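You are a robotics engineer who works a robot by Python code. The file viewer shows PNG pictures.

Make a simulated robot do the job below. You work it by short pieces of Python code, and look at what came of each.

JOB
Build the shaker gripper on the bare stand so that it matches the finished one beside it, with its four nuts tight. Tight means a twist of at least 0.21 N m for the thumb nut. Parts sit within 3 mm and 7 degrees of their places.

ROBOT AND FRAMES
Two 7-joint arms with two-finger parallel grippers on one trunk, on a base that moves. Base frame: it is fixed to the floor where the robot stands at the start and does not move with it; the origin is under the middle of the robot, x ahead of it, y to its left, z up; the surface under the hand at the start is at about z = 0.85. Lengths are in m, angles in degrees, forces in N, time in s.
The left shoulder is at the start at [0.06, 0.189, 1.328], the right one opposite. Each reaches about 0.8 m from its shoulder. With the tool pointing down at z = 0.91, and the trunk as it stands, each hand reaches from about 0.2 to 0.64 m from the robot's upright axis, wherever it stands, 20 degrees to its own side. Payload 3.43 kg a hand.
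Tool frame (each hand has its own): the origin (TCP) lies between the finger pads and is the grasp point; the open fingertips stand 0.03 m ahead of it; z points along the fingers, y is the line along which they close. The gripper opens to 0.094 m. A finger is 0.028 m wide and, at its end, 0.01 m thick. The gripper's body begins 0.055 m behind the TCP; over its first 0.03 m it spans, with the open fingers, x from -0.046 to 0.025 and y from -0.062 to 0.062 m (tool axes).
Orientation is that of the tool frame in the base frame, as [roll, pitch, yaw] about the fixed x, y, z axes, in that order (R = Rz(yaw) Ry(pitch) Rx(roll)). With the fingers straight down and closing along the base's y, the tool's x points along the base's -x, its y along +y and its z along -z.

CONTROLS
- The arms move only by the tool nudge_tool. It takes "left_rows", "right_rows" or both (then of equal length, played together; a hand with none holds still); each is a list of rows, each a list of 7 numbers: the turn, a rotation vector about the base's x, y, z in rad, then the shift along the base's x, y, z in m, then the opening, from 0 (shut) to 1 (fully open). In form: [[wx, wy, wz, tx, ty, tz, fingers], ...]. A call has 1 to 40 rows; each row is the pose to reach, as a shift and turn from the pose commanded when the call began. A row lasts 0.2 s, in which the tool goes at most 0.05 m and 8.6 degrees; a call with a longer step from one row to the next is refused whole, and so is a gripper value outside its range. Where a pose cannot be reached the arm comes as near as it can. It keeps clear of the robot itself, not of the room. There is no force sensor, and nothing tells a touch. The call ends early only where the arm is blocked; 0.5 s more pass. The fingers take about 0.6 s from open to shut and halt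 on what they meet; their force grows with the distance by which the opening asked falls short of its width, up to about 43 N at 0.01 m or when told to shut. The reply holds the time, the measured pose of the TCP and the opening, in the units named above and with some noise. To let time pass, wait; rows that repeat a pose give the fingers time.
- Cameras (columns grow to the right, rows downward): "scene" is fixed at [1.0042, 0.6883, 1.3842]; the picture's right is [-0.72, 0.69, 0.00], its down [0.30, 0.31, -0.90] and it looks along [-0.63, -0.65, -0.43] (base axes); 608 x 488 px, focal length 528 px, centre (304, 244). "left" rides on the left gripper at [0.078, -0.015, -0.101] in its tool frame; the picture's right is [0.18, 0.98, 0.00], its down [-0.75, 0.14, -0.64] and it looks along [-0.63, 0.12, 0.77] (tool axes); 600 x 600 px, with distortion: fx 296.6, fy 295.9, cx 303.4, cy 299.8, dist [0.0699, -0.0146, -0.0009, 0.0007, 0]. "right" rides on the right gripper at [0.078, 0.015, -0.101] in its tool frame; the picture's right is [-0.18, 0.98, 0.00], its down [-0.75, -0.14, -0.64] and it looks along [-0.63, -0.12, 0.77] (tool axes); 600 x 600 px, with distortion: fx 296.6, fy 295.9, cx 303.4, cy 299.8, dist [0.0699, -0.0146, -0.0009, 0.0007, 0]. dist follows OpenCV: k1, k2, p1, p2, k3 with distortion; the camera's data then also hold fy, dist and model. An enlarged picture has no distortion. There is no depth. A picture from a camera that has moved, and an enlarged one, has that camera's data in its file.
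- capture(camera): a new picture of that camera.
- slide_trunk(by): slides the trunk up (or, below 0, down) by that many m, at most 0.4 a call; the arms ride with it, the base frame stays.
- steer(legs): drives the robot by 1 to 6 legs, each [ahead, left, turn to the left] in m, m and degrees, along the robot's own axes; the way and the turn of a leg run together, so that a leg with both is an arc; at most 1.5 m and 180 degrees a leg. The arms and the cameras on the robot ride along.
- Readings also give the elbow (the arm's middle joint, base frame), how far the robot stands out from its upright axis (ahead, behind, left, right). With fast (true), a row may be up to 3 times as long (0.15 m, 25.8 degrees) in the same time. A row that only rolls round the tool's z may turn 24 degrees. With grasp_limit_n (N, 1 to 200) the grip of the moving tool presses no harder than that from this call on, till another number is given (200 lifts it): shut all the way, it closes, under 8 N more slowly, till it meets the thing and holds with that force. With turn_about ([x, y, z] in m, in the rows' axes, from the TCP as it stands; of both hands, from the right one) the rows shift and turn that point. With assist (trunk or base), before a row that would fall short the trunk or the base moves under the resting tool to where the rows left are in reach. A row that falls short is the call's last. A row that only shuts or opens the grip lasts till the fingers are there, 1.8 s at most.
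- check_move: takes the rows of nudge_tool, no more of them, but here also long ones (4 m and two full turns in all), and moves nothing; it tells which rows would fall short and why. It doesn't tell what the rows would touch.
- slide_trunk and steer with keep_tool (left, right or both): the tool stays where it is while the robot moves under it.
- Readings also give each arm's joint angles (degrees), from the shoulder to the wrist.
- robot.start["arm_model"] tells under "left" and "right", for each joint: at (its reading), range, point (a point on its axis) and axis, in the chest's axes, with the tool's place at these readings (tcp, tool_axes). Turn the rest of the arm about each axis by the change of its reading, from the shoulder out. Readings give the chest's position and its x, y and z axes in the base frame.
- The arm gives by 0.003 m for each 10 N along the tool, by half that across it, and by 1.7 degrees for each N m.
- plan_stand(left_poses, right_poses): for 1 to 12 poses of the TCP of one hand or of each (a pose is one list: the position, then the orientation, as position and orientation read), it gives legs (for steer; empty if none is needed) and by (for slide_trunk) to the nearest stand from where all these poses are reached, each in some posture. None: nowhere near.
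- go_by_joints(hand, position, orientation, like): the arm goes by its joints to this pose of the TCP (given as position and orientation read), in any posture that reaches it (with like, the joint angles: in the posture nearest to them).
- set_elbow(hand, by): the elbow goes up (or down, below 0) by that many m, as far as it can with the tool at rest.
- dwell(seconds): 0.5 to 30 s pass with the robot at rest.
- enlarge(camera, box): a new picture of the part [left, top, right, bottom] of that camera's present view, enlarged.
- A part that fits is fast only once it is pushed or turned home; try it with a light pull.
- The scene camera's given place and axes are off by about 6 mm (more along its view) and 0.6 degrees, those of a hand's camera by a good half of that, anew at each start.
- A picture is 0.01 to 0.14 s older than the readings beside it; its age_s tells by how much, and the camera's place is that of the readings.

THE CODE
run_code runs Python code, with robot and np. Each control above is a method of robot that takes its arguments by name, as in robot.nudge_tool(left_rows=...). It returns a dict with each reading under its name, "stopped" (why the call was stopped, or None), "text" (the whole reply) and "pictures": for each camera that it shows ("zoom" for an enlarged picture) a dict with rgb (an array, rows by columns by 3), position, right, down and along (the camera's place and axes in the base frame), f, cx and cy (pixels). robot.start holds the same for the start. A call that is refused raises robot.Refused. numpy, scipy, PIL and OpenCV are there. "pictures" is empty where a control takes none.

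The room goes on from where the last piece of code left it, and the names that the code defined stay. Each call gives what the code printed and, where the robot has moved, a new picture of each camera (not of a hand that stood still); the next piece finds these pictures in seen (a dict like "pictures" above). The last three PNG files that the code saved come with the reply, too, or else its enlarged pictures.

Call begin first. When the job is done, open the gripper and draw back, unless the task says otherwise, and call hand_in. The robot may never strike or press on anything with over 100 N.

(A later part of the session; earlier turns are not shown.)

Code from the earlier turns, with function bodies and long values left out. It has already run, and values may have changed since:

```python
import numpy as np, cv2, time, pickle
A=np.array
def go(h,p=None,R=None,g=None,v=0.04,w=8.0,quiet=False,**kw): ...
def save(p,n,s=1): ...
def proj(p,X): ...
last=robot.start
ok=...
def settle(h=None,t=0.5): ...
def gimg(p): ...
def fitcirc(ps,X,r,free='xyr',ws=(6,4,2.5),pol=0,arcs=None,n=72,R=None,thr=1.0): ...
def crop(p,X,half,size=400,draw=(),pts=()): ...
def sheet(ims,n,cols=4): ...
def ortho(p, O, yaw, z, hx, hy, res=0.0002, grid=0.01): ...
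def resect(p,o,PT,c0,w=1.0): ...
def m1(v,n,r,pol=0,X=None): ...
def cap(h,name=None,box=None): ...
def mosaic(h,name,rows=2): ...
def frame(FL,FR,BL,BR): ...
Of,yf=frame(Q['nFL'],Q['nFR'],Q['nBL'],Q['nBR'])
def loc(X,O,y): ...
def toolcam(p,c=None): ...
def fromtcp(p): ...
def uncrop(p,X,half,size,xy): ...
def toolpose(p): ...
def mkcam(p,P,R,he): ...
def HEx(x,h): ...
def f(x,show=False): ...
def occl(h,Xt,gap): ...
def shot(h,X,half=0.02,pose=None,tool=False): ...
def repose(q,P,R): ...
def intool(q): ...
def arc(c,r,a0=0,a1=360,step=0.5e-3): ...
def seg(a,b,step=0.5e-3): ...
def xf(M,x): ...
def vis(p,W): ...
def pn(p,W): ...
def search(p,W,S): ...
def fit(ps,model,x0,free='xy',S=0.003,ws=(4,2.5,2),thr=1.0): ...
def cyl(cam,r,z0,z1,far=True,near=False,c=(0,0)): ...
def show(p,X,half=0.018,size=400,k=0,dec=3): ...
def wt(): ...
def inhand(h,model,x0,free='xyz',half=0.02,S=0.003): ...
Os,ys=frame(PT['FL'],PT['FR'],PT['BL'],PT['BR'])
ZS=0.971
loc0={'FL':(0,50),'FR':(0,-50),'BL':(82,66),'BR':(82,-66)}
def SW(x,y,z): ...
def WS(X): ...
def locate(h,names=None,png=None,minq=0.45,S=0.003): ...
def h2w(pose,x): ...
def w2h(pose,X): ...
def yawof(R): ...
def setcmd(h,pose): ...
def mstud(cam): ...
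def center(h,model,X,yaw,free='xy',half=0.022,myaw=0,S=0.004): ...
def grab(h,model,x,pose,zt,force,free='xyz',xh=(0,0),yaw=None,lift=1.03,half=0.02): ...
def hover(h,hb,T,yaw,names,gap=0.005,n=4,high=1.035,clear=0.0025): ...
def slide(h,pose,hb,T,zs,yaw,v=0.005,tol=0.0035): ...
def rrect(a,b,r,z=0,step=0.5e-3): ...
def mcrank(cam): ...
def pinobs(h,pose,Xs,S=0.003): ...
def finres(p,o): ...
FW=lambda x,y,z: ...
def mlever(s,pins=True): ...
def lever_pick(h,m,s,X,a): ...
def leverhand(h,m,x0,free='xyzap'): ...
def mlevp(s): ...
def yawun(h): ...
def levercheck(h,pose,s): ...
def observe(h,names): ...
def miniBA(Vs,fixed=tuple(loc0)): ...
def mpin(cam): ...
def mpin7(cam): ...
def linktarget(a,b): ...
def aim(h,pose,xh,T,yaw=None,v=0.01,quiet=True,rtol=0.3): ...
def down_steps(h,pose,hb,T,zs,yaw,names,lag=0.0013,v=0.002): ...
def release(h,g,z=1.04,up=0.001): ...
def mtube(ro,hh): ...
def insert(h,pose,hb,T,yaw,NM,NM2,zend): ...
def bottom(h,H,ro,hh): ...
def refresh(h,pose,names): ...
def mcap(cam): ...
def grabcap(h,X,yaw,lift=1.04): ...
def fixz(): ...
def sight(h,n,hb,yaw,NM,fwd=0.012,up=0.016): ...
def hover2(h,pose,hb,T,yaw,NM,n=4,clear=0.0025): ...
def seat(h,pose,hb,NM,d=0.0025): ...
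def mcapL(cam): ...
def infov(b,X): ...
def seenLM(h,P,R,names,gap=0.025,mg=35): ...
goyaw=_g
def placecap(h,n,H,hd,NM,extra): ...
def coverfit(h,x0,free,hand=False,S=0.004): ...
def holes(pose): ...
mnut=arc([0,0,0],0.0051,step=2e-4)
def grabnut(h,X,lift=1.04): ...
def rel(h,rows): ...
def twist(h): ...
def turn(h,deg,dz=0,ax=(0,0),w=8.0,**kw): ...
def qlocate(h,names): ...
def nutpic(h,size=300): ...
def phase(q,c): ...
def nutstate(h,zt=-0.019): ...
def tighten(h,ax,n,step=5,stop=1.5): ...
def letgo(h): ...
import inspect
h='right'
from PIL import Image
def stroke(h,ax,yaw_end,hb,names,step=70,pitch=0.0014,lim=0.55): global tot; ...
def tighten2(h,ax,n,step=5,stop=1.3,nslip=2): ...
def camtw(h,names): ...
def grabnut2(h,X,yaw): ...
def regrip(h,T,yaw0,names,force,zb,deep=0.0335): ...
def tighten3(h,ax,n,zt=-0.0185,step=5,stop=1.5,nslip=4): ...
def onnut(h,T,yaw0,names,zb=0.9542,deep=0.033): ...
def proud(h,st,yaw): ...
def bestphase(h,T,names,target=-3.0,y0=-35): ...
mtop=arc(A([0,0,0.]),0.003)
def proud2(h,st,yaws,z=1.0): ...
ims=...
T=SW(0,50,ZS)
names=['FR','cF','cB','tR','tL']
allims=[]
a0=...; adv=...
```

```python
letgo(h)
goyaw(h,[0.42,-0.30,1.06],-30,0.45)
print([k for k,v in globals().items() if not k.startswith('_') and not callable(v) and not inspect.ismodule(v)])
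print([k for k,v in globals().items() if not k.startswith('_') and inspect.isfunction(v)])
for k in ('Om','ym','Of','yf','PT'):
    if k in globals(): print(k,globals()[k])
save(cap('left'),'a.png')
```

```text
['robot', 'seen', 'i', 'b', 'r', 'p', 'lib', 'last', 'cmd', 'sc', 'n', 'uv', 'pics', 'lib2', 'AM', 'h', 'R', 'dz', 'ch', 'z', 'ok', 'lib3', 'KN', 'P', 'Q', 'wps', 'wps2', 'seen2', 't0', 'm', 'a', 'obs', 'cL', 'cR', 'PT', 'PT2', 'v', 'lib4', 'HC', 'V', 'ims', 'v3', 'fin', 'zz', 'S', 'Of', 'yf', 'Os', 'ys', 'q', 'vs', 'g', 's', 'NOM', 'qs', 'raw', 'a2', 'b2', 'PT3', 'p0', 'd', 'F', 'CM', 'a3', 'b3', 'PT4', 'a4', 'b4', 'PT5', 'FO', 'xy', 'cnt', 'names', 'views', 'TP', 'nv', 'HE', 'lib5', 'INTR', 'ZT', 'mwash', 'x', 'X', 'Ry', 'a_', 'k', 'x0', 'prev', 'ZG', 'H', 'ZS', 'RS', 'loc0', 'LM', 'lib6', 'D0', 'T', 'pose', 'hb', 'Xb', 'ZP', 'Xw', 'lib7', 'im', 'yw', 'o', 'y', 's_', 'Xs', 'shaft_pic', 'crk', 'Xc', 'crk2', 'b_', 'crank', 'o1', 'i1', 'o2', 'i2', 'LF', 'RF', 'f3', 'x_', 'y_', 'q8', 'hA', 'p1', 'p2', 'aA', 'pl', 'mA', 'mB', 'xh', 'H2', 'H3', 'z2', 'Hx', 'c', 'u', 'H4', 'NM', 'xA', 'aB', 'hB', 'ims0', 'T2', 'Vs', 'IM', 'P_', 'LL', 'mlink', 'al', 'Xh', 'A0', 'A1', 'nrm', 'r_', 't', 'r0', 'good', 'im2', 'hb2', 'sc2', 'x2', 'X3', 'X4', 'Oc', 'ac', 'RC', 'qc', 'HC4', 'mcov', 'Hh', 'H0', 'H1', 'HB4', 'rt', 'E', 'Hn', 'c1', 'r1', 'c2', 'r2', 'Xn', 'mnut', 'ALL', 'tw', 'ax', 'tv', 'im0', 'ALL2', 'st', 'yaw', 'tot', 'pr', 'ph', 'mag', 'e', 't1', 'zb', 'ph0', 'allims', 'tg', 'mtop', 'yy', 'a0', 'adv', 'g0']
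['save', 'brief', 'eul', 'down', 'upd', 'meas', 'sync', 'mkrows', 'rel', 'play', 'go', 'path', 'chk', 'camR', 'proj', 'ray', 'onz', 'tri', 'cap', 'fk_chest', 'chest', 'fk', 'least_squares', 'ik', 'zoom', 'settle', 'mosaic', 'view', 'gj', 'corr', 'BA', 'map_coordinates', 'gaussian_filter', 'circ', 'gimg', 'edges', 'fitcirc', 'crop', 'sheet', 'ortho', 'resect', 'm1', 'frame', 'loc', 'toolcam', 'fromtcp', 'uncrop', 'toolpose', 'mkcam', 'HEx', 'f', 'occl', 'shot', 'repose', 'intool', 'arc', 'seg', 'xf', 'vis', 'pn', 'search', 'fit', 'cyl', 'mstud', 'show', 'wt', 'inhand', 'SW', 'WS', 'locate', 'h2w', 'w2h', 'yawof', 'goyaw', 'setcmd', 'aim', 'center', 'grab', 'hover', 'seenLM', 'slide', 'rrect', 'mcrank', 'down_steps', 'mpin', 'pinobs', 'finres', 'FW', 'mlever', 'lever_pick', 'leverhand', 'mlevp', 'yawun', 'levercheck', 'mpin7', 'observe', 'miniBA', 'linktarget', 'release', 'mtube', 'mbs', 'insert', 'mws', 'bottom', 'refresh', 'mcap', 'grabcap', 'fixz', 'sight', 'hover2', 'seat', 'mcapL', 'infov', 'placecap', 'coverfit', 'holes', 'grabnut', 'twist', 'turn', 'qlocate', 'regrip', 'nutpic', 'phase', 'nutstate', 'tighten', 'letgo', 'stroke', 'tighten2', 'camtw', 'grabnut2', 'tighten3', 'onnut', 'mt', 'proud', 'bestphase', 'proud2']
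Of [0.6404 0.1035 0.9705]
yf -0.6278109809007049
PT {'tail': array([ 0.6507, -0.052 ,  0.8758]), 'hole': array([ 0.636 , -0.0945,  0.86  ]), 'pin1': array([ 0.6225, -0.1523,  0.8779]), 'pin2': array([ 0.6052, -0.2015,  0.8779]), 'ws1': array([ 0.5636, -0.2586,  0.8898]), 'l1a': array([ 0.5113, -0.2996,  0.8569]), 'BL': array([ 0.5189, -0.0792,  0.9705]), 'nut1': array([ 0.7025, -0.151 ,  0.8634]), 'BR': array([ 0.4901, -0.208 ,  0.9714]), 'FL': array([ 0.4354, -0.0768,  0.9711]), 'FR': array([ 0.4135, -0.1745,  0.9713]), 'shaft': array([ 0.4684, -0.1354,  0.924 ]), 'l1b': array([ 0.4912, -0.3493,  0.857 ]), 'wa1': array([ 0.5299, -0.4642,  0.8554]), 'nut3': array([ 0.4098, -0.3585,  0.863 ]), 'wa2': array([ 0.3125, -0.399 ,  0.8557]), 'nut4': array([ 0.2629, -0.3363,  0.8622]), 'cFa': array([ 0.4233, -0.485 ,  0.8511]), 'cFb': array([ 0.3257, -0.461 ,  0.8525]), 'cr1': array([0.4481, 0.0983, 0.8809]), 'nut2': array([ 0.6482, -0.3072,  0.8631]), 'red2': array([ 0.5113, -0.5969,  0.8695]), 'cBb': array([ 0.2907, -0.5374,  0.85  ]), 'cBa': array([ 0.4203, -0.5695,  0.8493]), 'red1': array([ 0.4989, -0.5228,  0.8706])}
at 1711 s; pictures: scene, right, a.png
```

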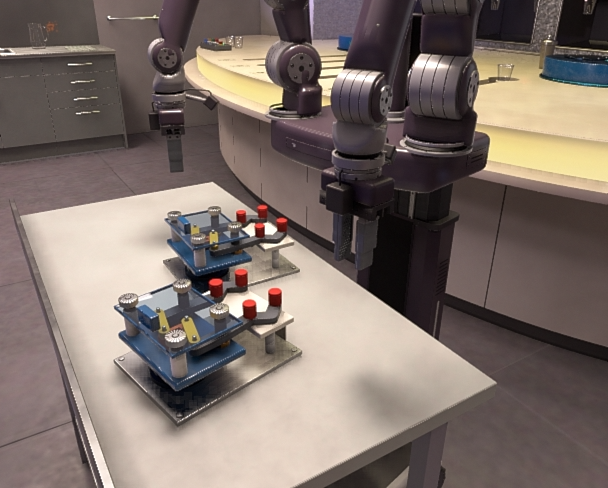

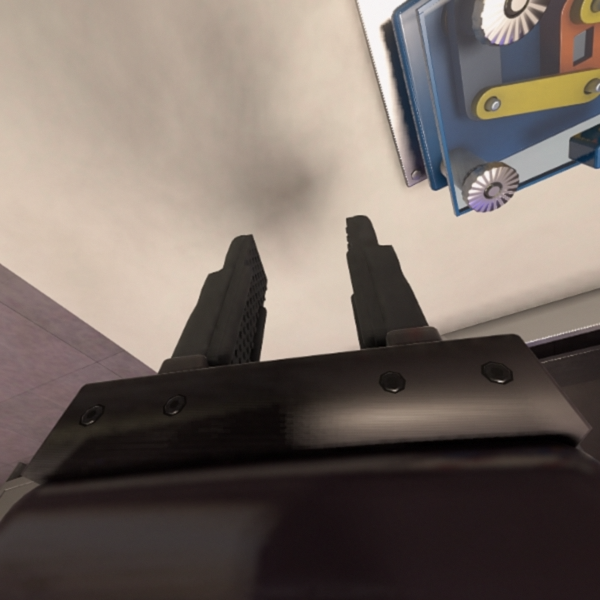

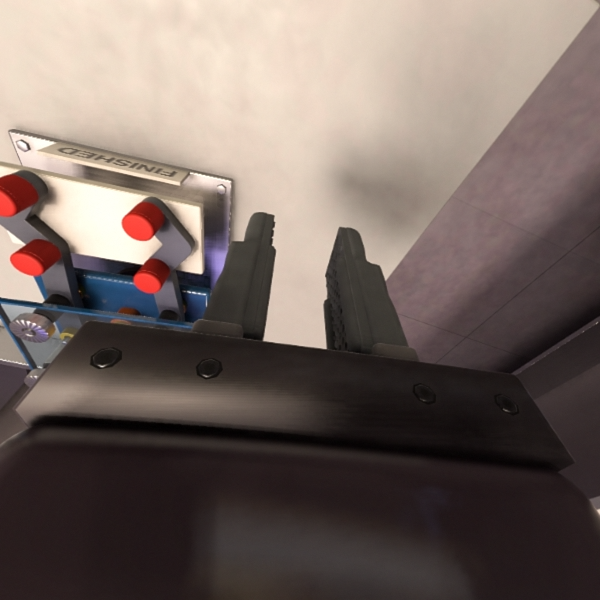

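```python
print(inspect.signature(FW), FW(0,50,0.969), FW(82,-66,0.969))
def proud3(h,T,yaws,z=1.03):
    rows=[]; b=[]; ims=[]
    goyaw(h,[T[0],T[1],1.05],yaws[0],0.45); go(h,[T[0],T[1],z],quiet=True)
    for yw in yaws:
        goyaw(h,None,yw); settle()
        p=shot(h,T,0.012); xn,k1=fit(p,mnut,[*T,0],'xy',S=0.004); W1=fit.W[0]
        v=xn[:3]-p['position']; u=v[:2]/(-v[2])
        xt,k2=fit(p,mtop,[*(xn[:2]+u*0.0015),0.969,0],'xy',S=0.0009); W2=fit.W[0]
        d=(xt[:2]-xn[:2])*1e3; print(' ',yw,np.round(d,3),'along',round(float(d@u/(u@u)),2),'across',round(float(np.cross(u,d)/np.linalg.norm(u)),2),k1,k2)
        ims.append(crop(p,xn[:3],0.007,200,[W1[::6],W2[::6]]))
    go(h,[T[0],T[1],1.05],quiet=True); return ims
ims=[]
for st in ('FL','FR','BR','BL'):
    print(st); ims+=proud3('left',FW(*loc0[st],0.969),[-80,-60,-40] if st in('FL','BR') else [-40,-60,-80])
sheet(ims,'a.png',6)
```

```text
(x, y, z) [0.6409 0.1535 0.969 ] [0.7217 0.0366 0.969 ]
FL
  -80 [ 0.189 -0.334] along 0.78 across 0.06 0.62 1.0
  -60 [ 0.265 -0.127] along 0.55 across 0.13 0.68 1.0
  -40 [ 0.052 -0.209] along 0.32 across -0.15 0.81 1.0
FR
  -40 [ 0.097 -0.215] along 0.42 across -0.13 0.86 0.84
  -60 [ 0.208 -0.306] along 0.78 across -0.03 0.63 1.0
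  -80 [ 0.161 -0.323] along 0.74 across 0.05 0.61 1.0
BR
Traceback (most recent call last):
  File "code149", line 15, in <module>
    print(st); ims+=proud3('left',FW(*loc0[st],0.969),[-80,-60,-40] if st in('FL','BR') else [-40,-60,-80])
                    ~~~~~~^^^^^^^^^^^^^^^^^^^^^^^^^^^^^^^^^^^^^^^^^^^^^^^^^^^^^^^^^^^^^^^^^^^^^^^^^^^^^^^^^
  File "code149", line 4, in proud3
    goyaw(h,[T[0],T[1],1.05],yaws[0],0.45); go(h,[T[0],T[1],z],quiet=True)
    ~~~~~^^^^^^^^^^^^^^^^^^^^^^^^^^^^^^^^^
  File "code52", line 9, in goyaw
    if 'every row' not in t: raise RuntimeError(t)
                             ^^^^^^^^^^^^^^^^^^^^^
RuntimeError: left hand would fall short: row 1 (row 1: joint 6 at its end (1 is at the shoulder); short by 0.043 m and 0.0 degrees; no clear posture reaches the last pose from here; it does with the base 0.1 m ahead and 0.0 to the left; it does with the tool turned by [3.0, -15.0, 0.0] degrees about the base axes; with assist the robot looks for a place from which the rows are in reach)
at 1727 s; pictures: scene, left, 5101_zoom.png, 5105_zoom.png, 5109_zoom.png
```

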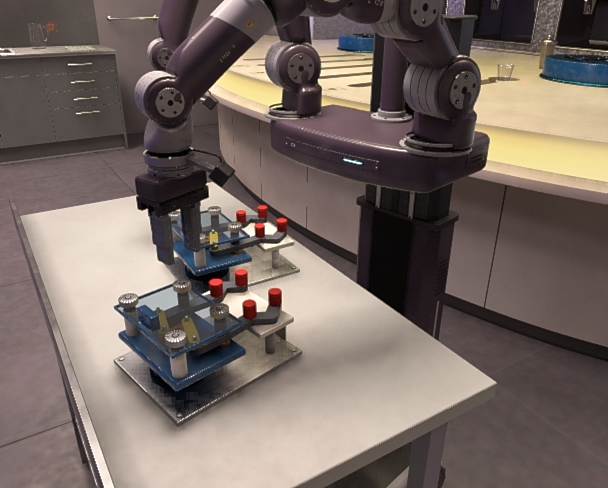

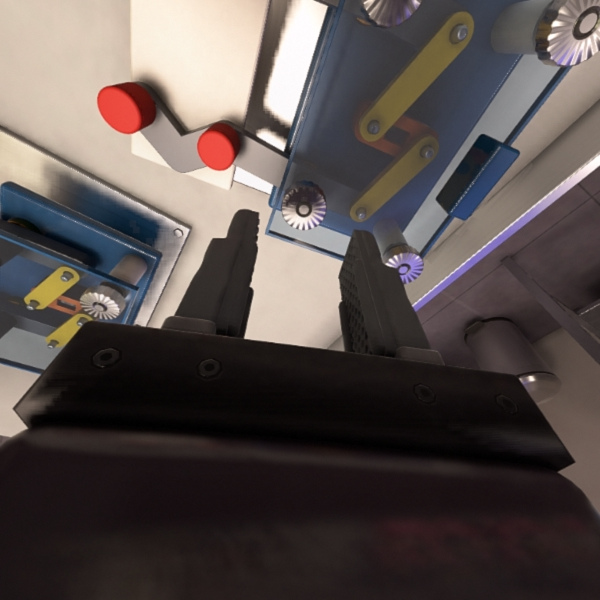

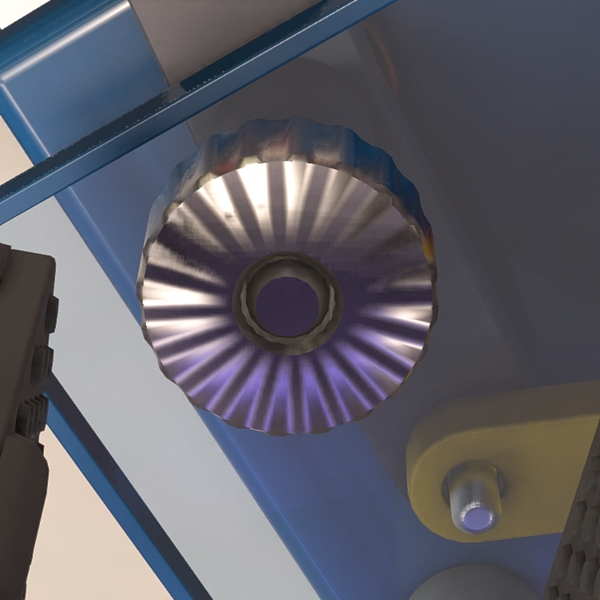

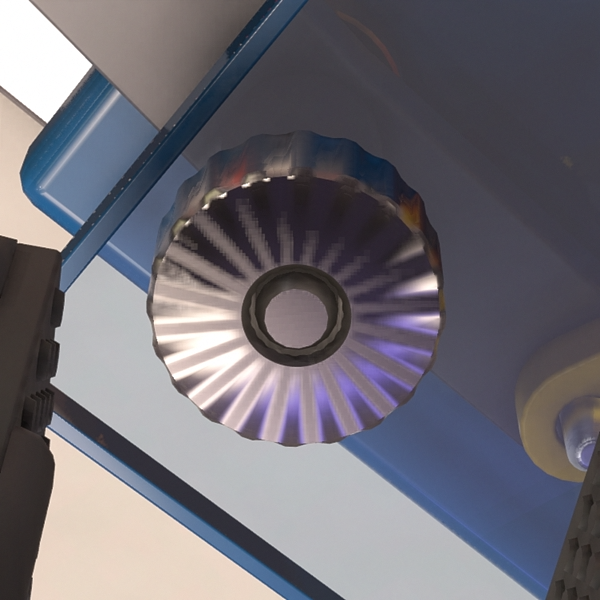

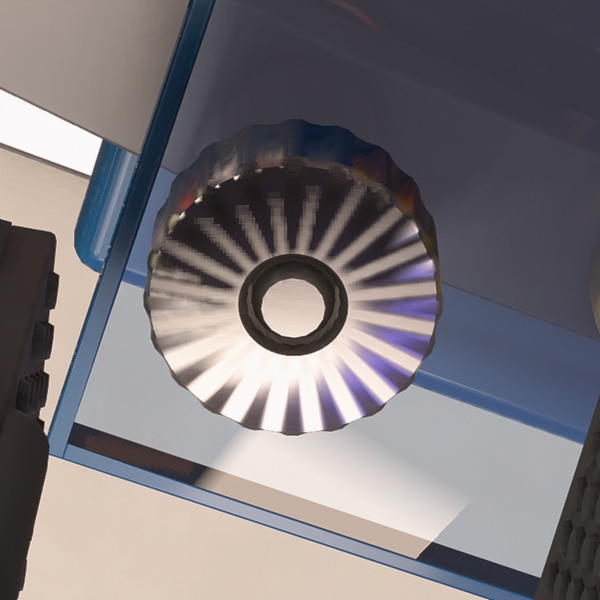

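```python
goyaw('left',[0.478,0.26,1.06],0,0.45)
h='right'; T=SW(0,50,ZS); names=['FR','cF','cB','tR','tL']
onnut(h,T,-25,names,deep=0.0335)
ph,a0=bestphase(h,T,names,target=-3,y0=-25); print(ph,a0)
go(h,g=0,grasp_limit_n=200,quiet=True); settle(); pose=qlocate(h,names); ax=w2h(pose,[T[0],T[1],0.9542]); print(ax,last['right_finger_gap'])
def slowturn(h,ax,n,step=3,w=0.15,stop=1.05):
    ims=[]; pr=None; s=0; k=0
    for i in range(n):
        t1=0
        if i: turn(h,-step,0,ax[:2],w=w); t1=twist(h)
        ph,mag,tv,c,im=nutstate(h,-0.0185); ims.append(im); d=0 if pr is None else (ph-pr+6)%18-6; pr=ph; s+=d
        print(i,'yaw',round(yawun(h),1),'twist',round(t1,2),round(tv,2),'phase',round(ph,1),'slip',round(d,1),'nut turned',round(i*step-s,1),'mag',round(mag,2),'centre',np.round(c[:2]*1e3,1),'gap',last[h+'_finger_gap'])
        if d>0.75*step: k+=1
        if t1>stop or not ok or k>=2: break
    return ims
ims=slowturn(h,ax,8)
sheet(ims,'a.png',8)
```

```text
locate ['FR', 'cB', 'tL'] corr [ 0.5  1.4 -1.7  0.6 -0.  -0.2] res 0.7 sd [0.15 0.17 0.21] true-cmd [ 1.2 -1.   0.3] [-0.18  0.18 -0.1 ]
open (-0.0025989475307922525, array([-0.6, -0. ,  0.4])) [ 0.6  0.3 -0.4] (4.949243321923731, 0.4716966913701733, -0.009456165777269238)
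-3.0599770076252364 15.696808458550993
[-0.0002  0.     -0.0336] 0.0263
0 yaw -17.3 twist 0 0.04 phase -2.5 slip 0 nut turned 0 mag 0.34 centre [-0.  -0.1] gap 0.0263
1 yaw -20.3 twist 0.6 0.59 phase -0.1 slip 2.4 nut turned 0.6 mag 0.39 centre [-0.2 -0.2] gap 0.0262
2 yaw -23.3 twist 0.9 0.91 phase 2.4 slip 2.5 nut turned 1.1 mag 0.39 centre [-0.5 -0.2] gap 0.0261
at 1749 s; pictures: scene, right, left, a.png
```

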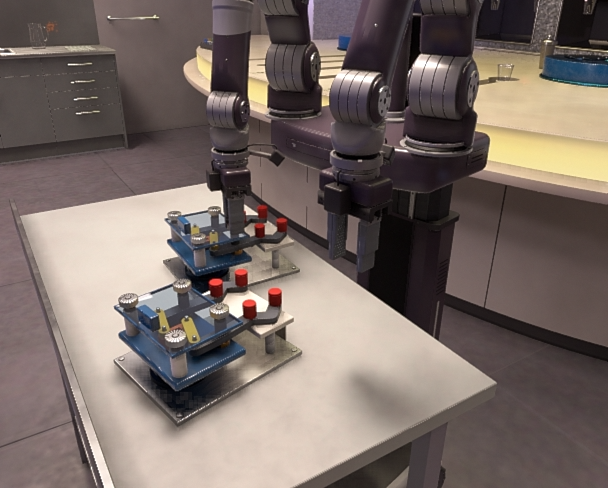

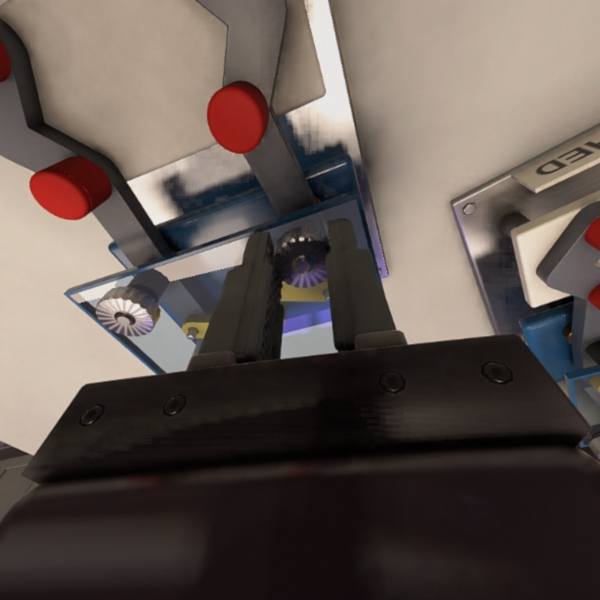

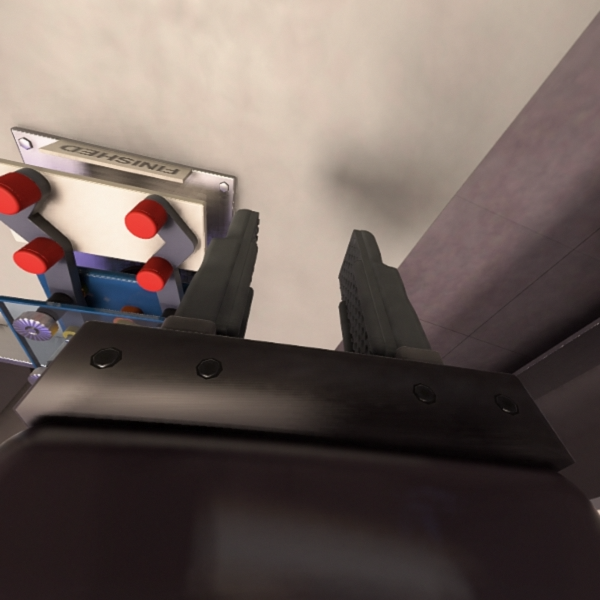

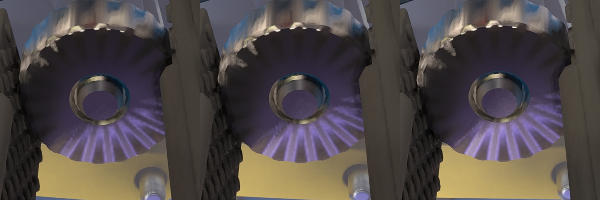

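```python
go(h,g=0.41,quiet=True); settle()
allims=[]
for k,tg in enumerate((-1.0,1.0,-3.0)):
    print('open phase, nut angle mod 18',bestphase(h,T,names,target=tg,y0=-42))
    go(h,g=0,grasp_limit_n=200,quiet=True); settle(); pose=qlocate(h,names); ax=w2h(pose,[T[0],T[1],0.9542])
    ims=tighten3(h,ax,4,zt=-0.0185,step=2.5,nslip=3,stop=1.5); allims+=ims[-1:]
    go(h,g=0.41,quiet=True); settle()
print('open phase, nut angle mod 18',bestphase(h,T,names,target=-1,y0=-42))
sheet(allims,'a.png',6)
```

```text
open phase, nut angle mod 18 (-0.5199068690423271, 15.834283413496347)
0 yaw -19 twist 0 -0.34 slip 0 nut turned 0.0 mag 0.4 centre [ 0.1 -0.2] gap 0.026
1 yaw -22 twist 0.52 0.44 slip 1.7 nut turned 0.8 mag 0.43 centre [ 0.4 -0.2] gap 0.0259
2 yaw -24 twist 0.62 0.34 slip 2.3 nut turned 1.0 mag 0.43 centre [ 0.7 -0.2] gap 0.0259
3 yaw -27 twist 0.92 0.49 slip 1.3 nut turned 2.2 mag 0.53 centre [ 0.9 -0.1] gap 0.026
open phase, nut angle mod 18 (0.7735741949988791, 14.611685341988178)
0 yaw -22 twist 0 0.18 slip 0 nut turned 0.0 mag 0.41 centre [ 0.6 -0.2] gap 0.0262
1 yaw -25 twist 0.94 0.63 slip 2.0 nut turned 0.5 mag 0.4 centre [ 0.2 -0.2] gap 0.0262
2 yaw -27 twist 0.74 0.77 slip 2.1 nut turned 0.9 mag 0.53 centre [ 0.4 -0.1] gap 0.0262
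3 yaw -30 twist 1.44 1.13 slip 2.1 nut turned 1.2 mag 0.57 centre [ 0.  -0.1] gap 0.0263
open phase, nut angle mod 18 (-2.684455141311127, 14.529001774783382)
0 yaw -37 twist 0 -0.07 slip 0 nut turned 0.0 mag 0.67 centre [ 0.1 -0. ] gap 0.0265
1 yaw -39 twist 0.61 0.46 slip 1.9 nut turned 0.6 mag 0.69 centre [ 0.4 -0. ] gap 0.0265
2 yaw -42 twist 0.21 0.24 slip 2.7 nut turned 0.4 mag 0.72 centre [ 0.9 -0. ] gap 0.0265
3 yaw -44 twist 0.51 0.42 slip 2.3 nut turned 0.6 mag 0.72 centre [ 0.8 -0. ] gap 0.0264
open phase, nut angle mod 18 (-1.0301298968574693, 14.625043075135245)
at 1774 s; pictures: scene, right, a.png
```

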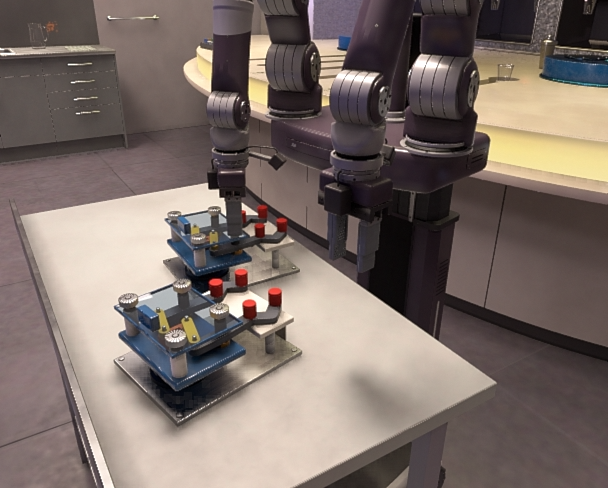

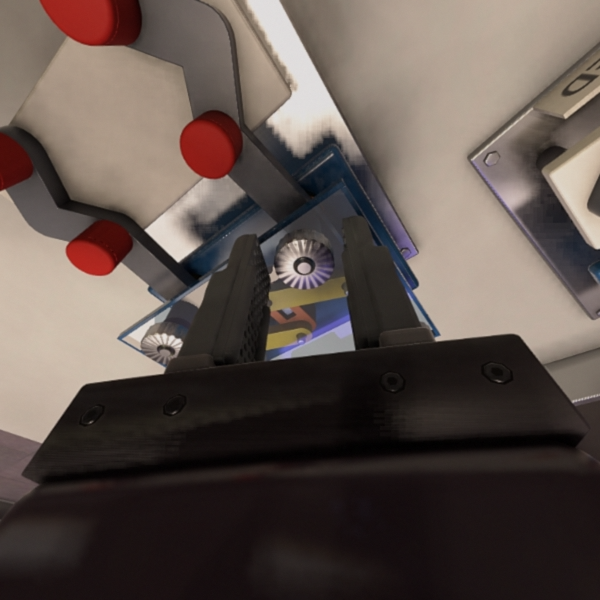

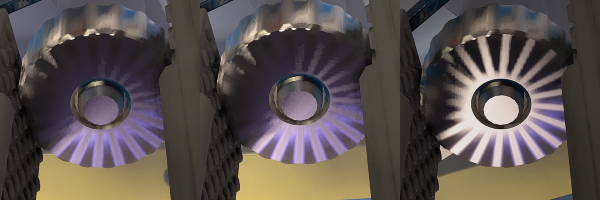

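```python
letgo(h)
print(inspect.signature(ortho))
P=SW(-45,0,1.10); goyaw(h,P,ys,0.9); settle()
pa=cap('right','ovA')
goyaw(h,[0.42,-0.32,1.10],ys,0.9)
P2=FW(-45,0,1.10); goyaw('left',P2,yf,0.9); settle()
pb=cap('left','ovB')
goyaw('left',[0.45,0.28,1.10],0,0.9)
def topv(p,W,z=0.95,s=3.0):
    xs=np.arange(-150,115,1/s); yv=np.arange(-105,105,1/s); Xg,Yg=np.meshgrid(xs,yv,indexing='ij')
    o=W(0,0,z); ex=(W(1,0,z)-o); ey=(W(0,1,z)-o)
    X=o+Xg.reshape(-1,1)*ex+Yg.reshape(-1,1)*ey
    uv=proj(p,X).reshape(*Xg.shape,2).astype(np.float32)
    return cv2.remap(p['rgb'],uv[...,0],uv[...,1],cv2.INTER_CUBIC)[::-1,::-1]
Image.fromarray(np.hstack([topv(pa,SW),topv(pb,FW)])).save('a.png')
Image.fromarray(np.hstack([pa['rgb'],pb['rgb']])).save('b.png')
```

```text
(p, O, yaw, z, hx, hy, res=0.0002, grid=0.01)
at 1784 s; pictures: scene, right, left, a.png, b.png
```

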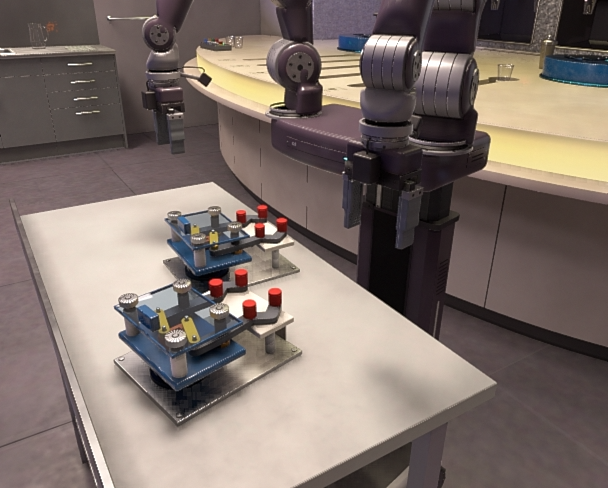

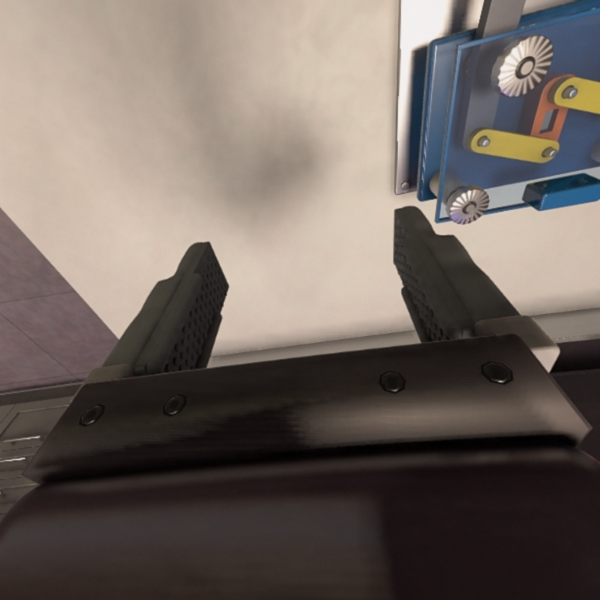

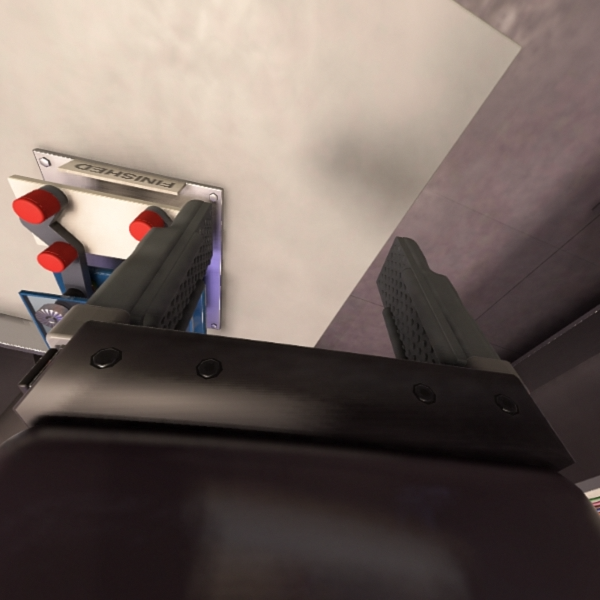

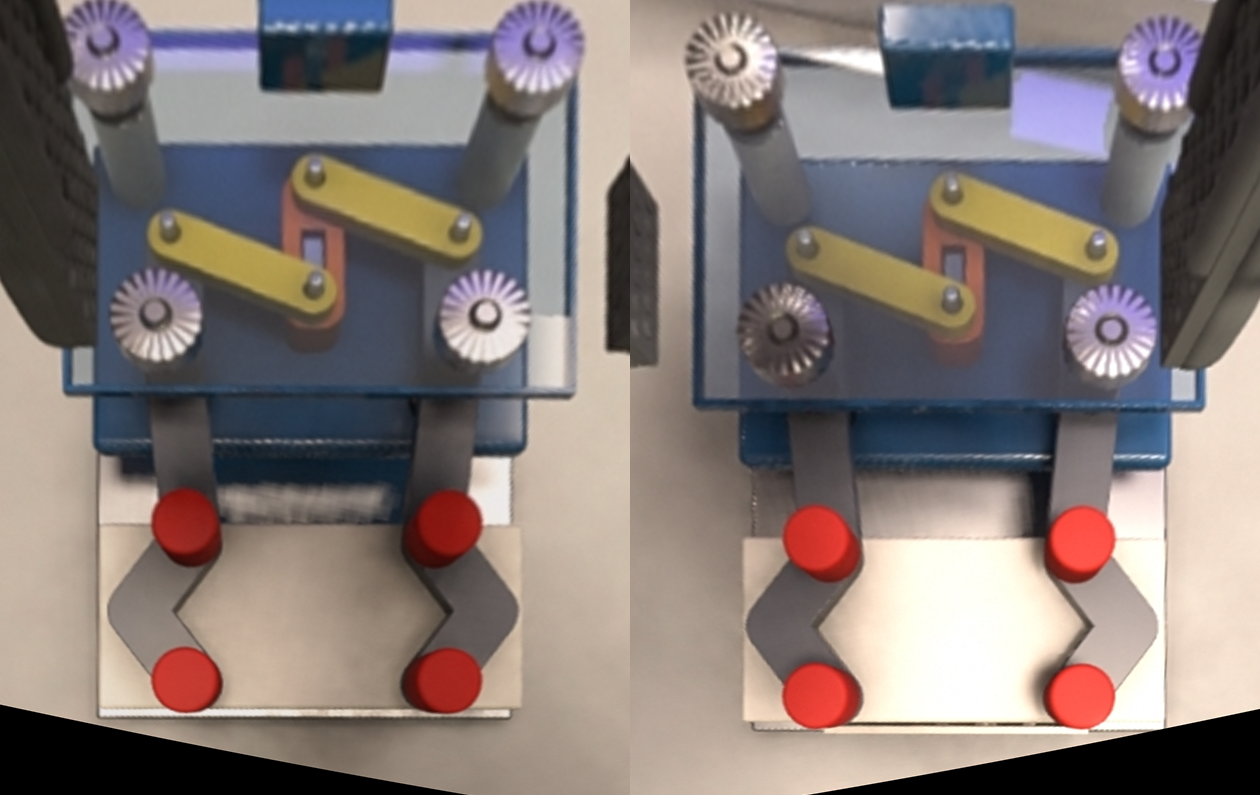

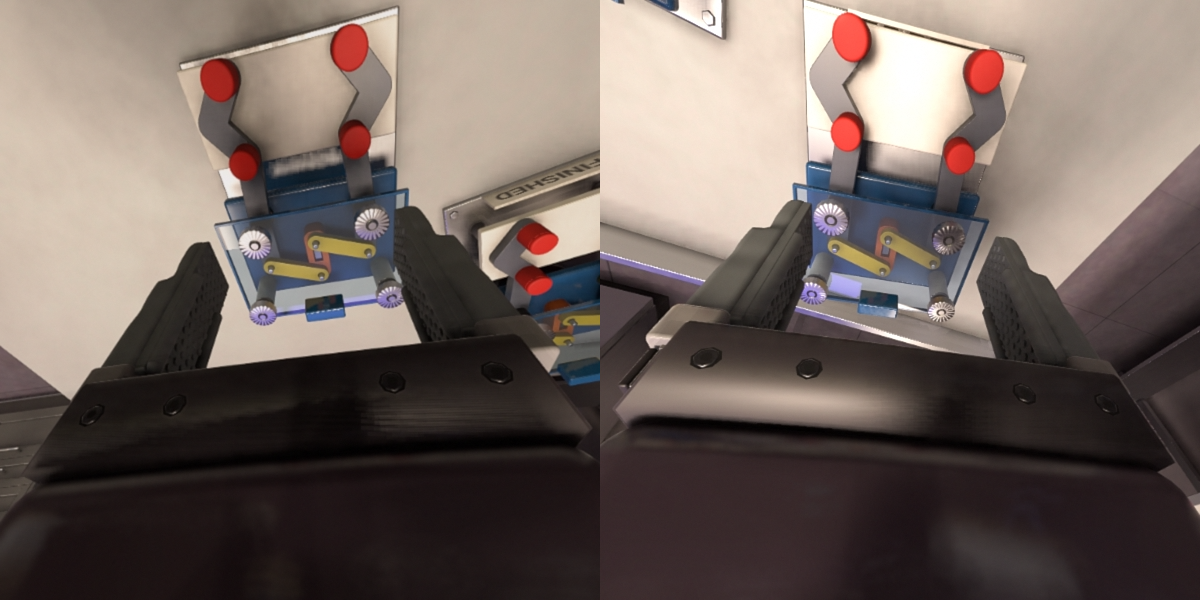

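```python
go('left',g=1.0,quiet=True); go('right',g=1.0,quiet=True); settle(t=2.0)
a=cap('scene',None,[155,180,310,300]); b=cap('scene',None,[105,255,315,425]); c=cap('scene',None,[0,170,500,488])
Image.fromarray(a['rgb']).resize((900,int(900*a['rgb'].shape[0]/a['rgb'].shape[1])),Image.LANCZOS).save('a.png')
Image.fromarray(b['rgb']).resize((900,int(900*b['rgb'].shape[0]/b['rgb'].shape[1])),Image.LANCZOS).save('b.png')
Image.fromarray(c['rgb']).resize((1000,int(1000*c['rgb'].shape[0]/c['rgb'].shape[1])),Image.LANCZOS).save('c.png')
print(last['left_position'],last['right_position'],last['left_finger_gap'],last['right_finger_gap'])
```

```text
[0.4501, 0.279, 1.0984] [0.4183, -0.3198, 1.102] 0.0939 0.0936
at 1787 s; pictures: scene, right, left, a.png, b.png, c.png
```

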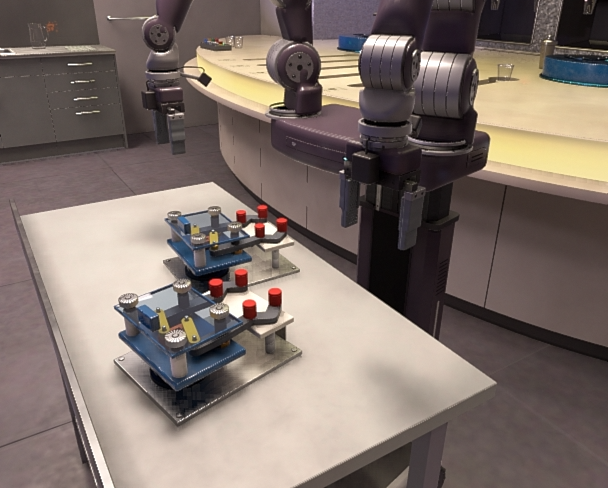

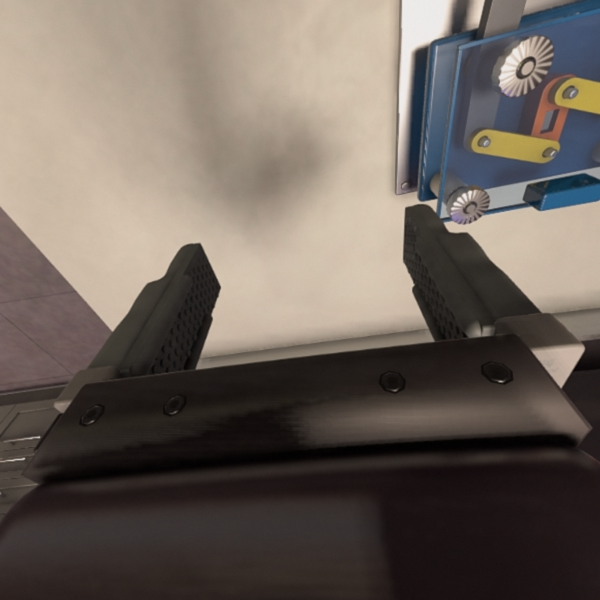

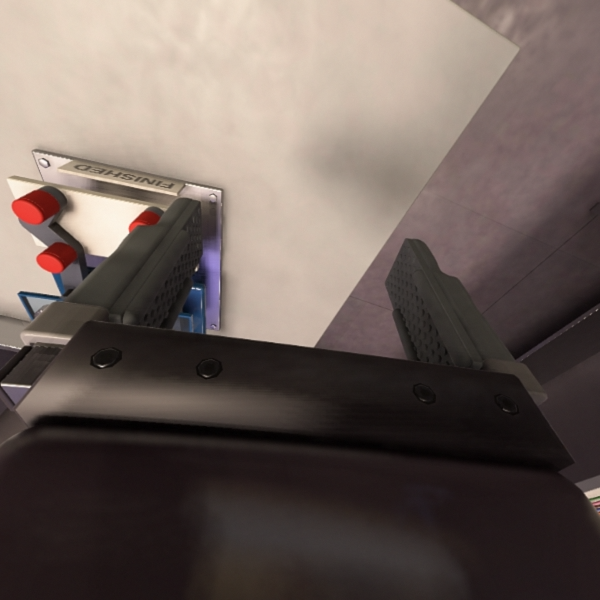

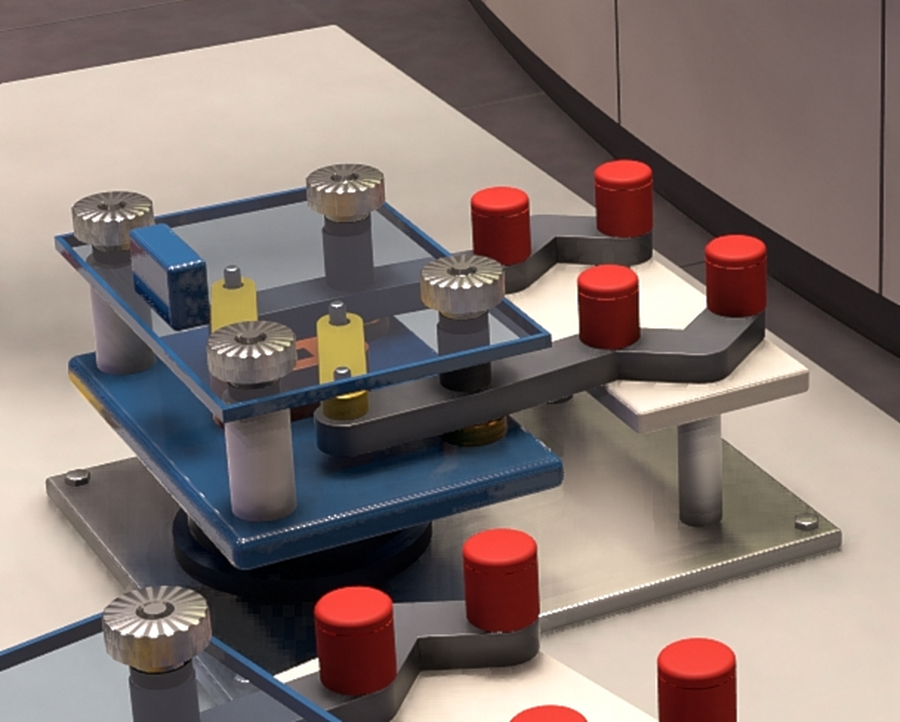

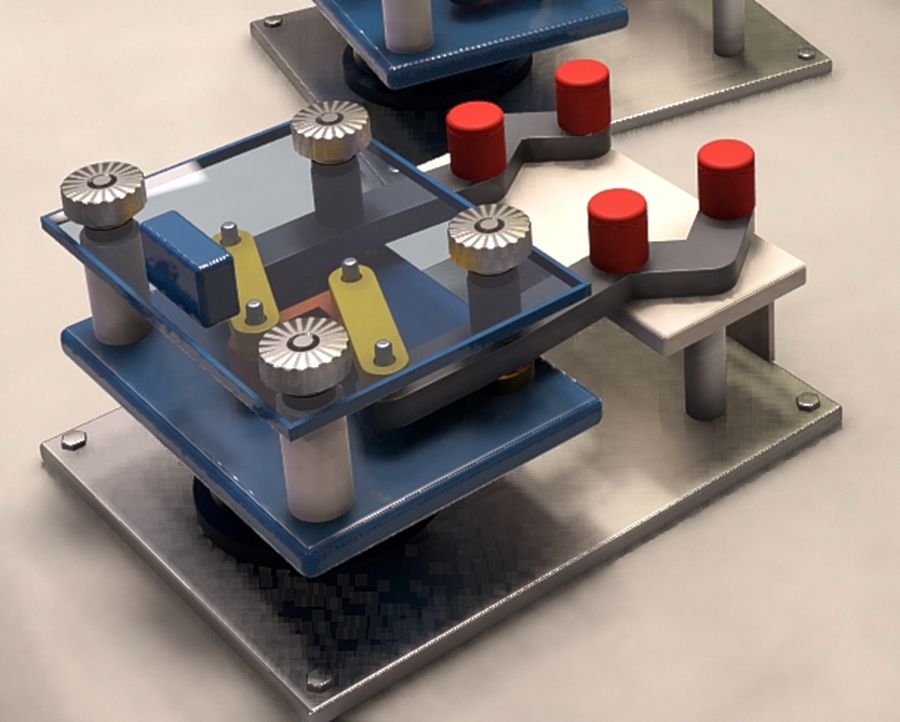

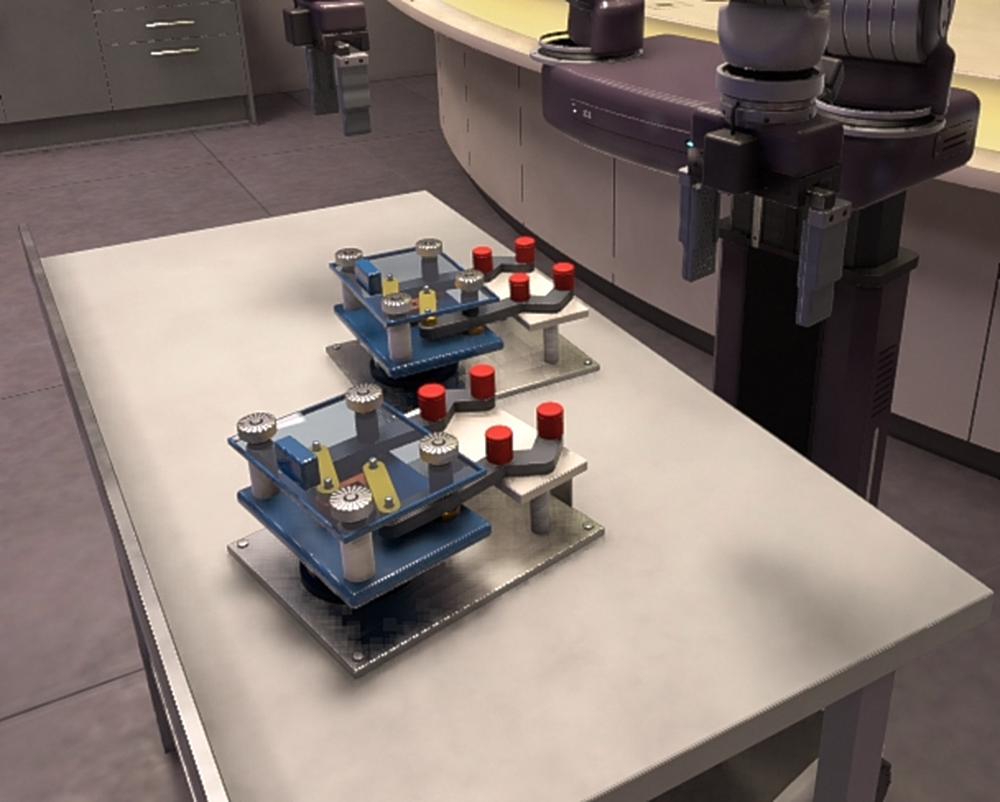

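Request:
hand_in()

```text
Handed in.
```

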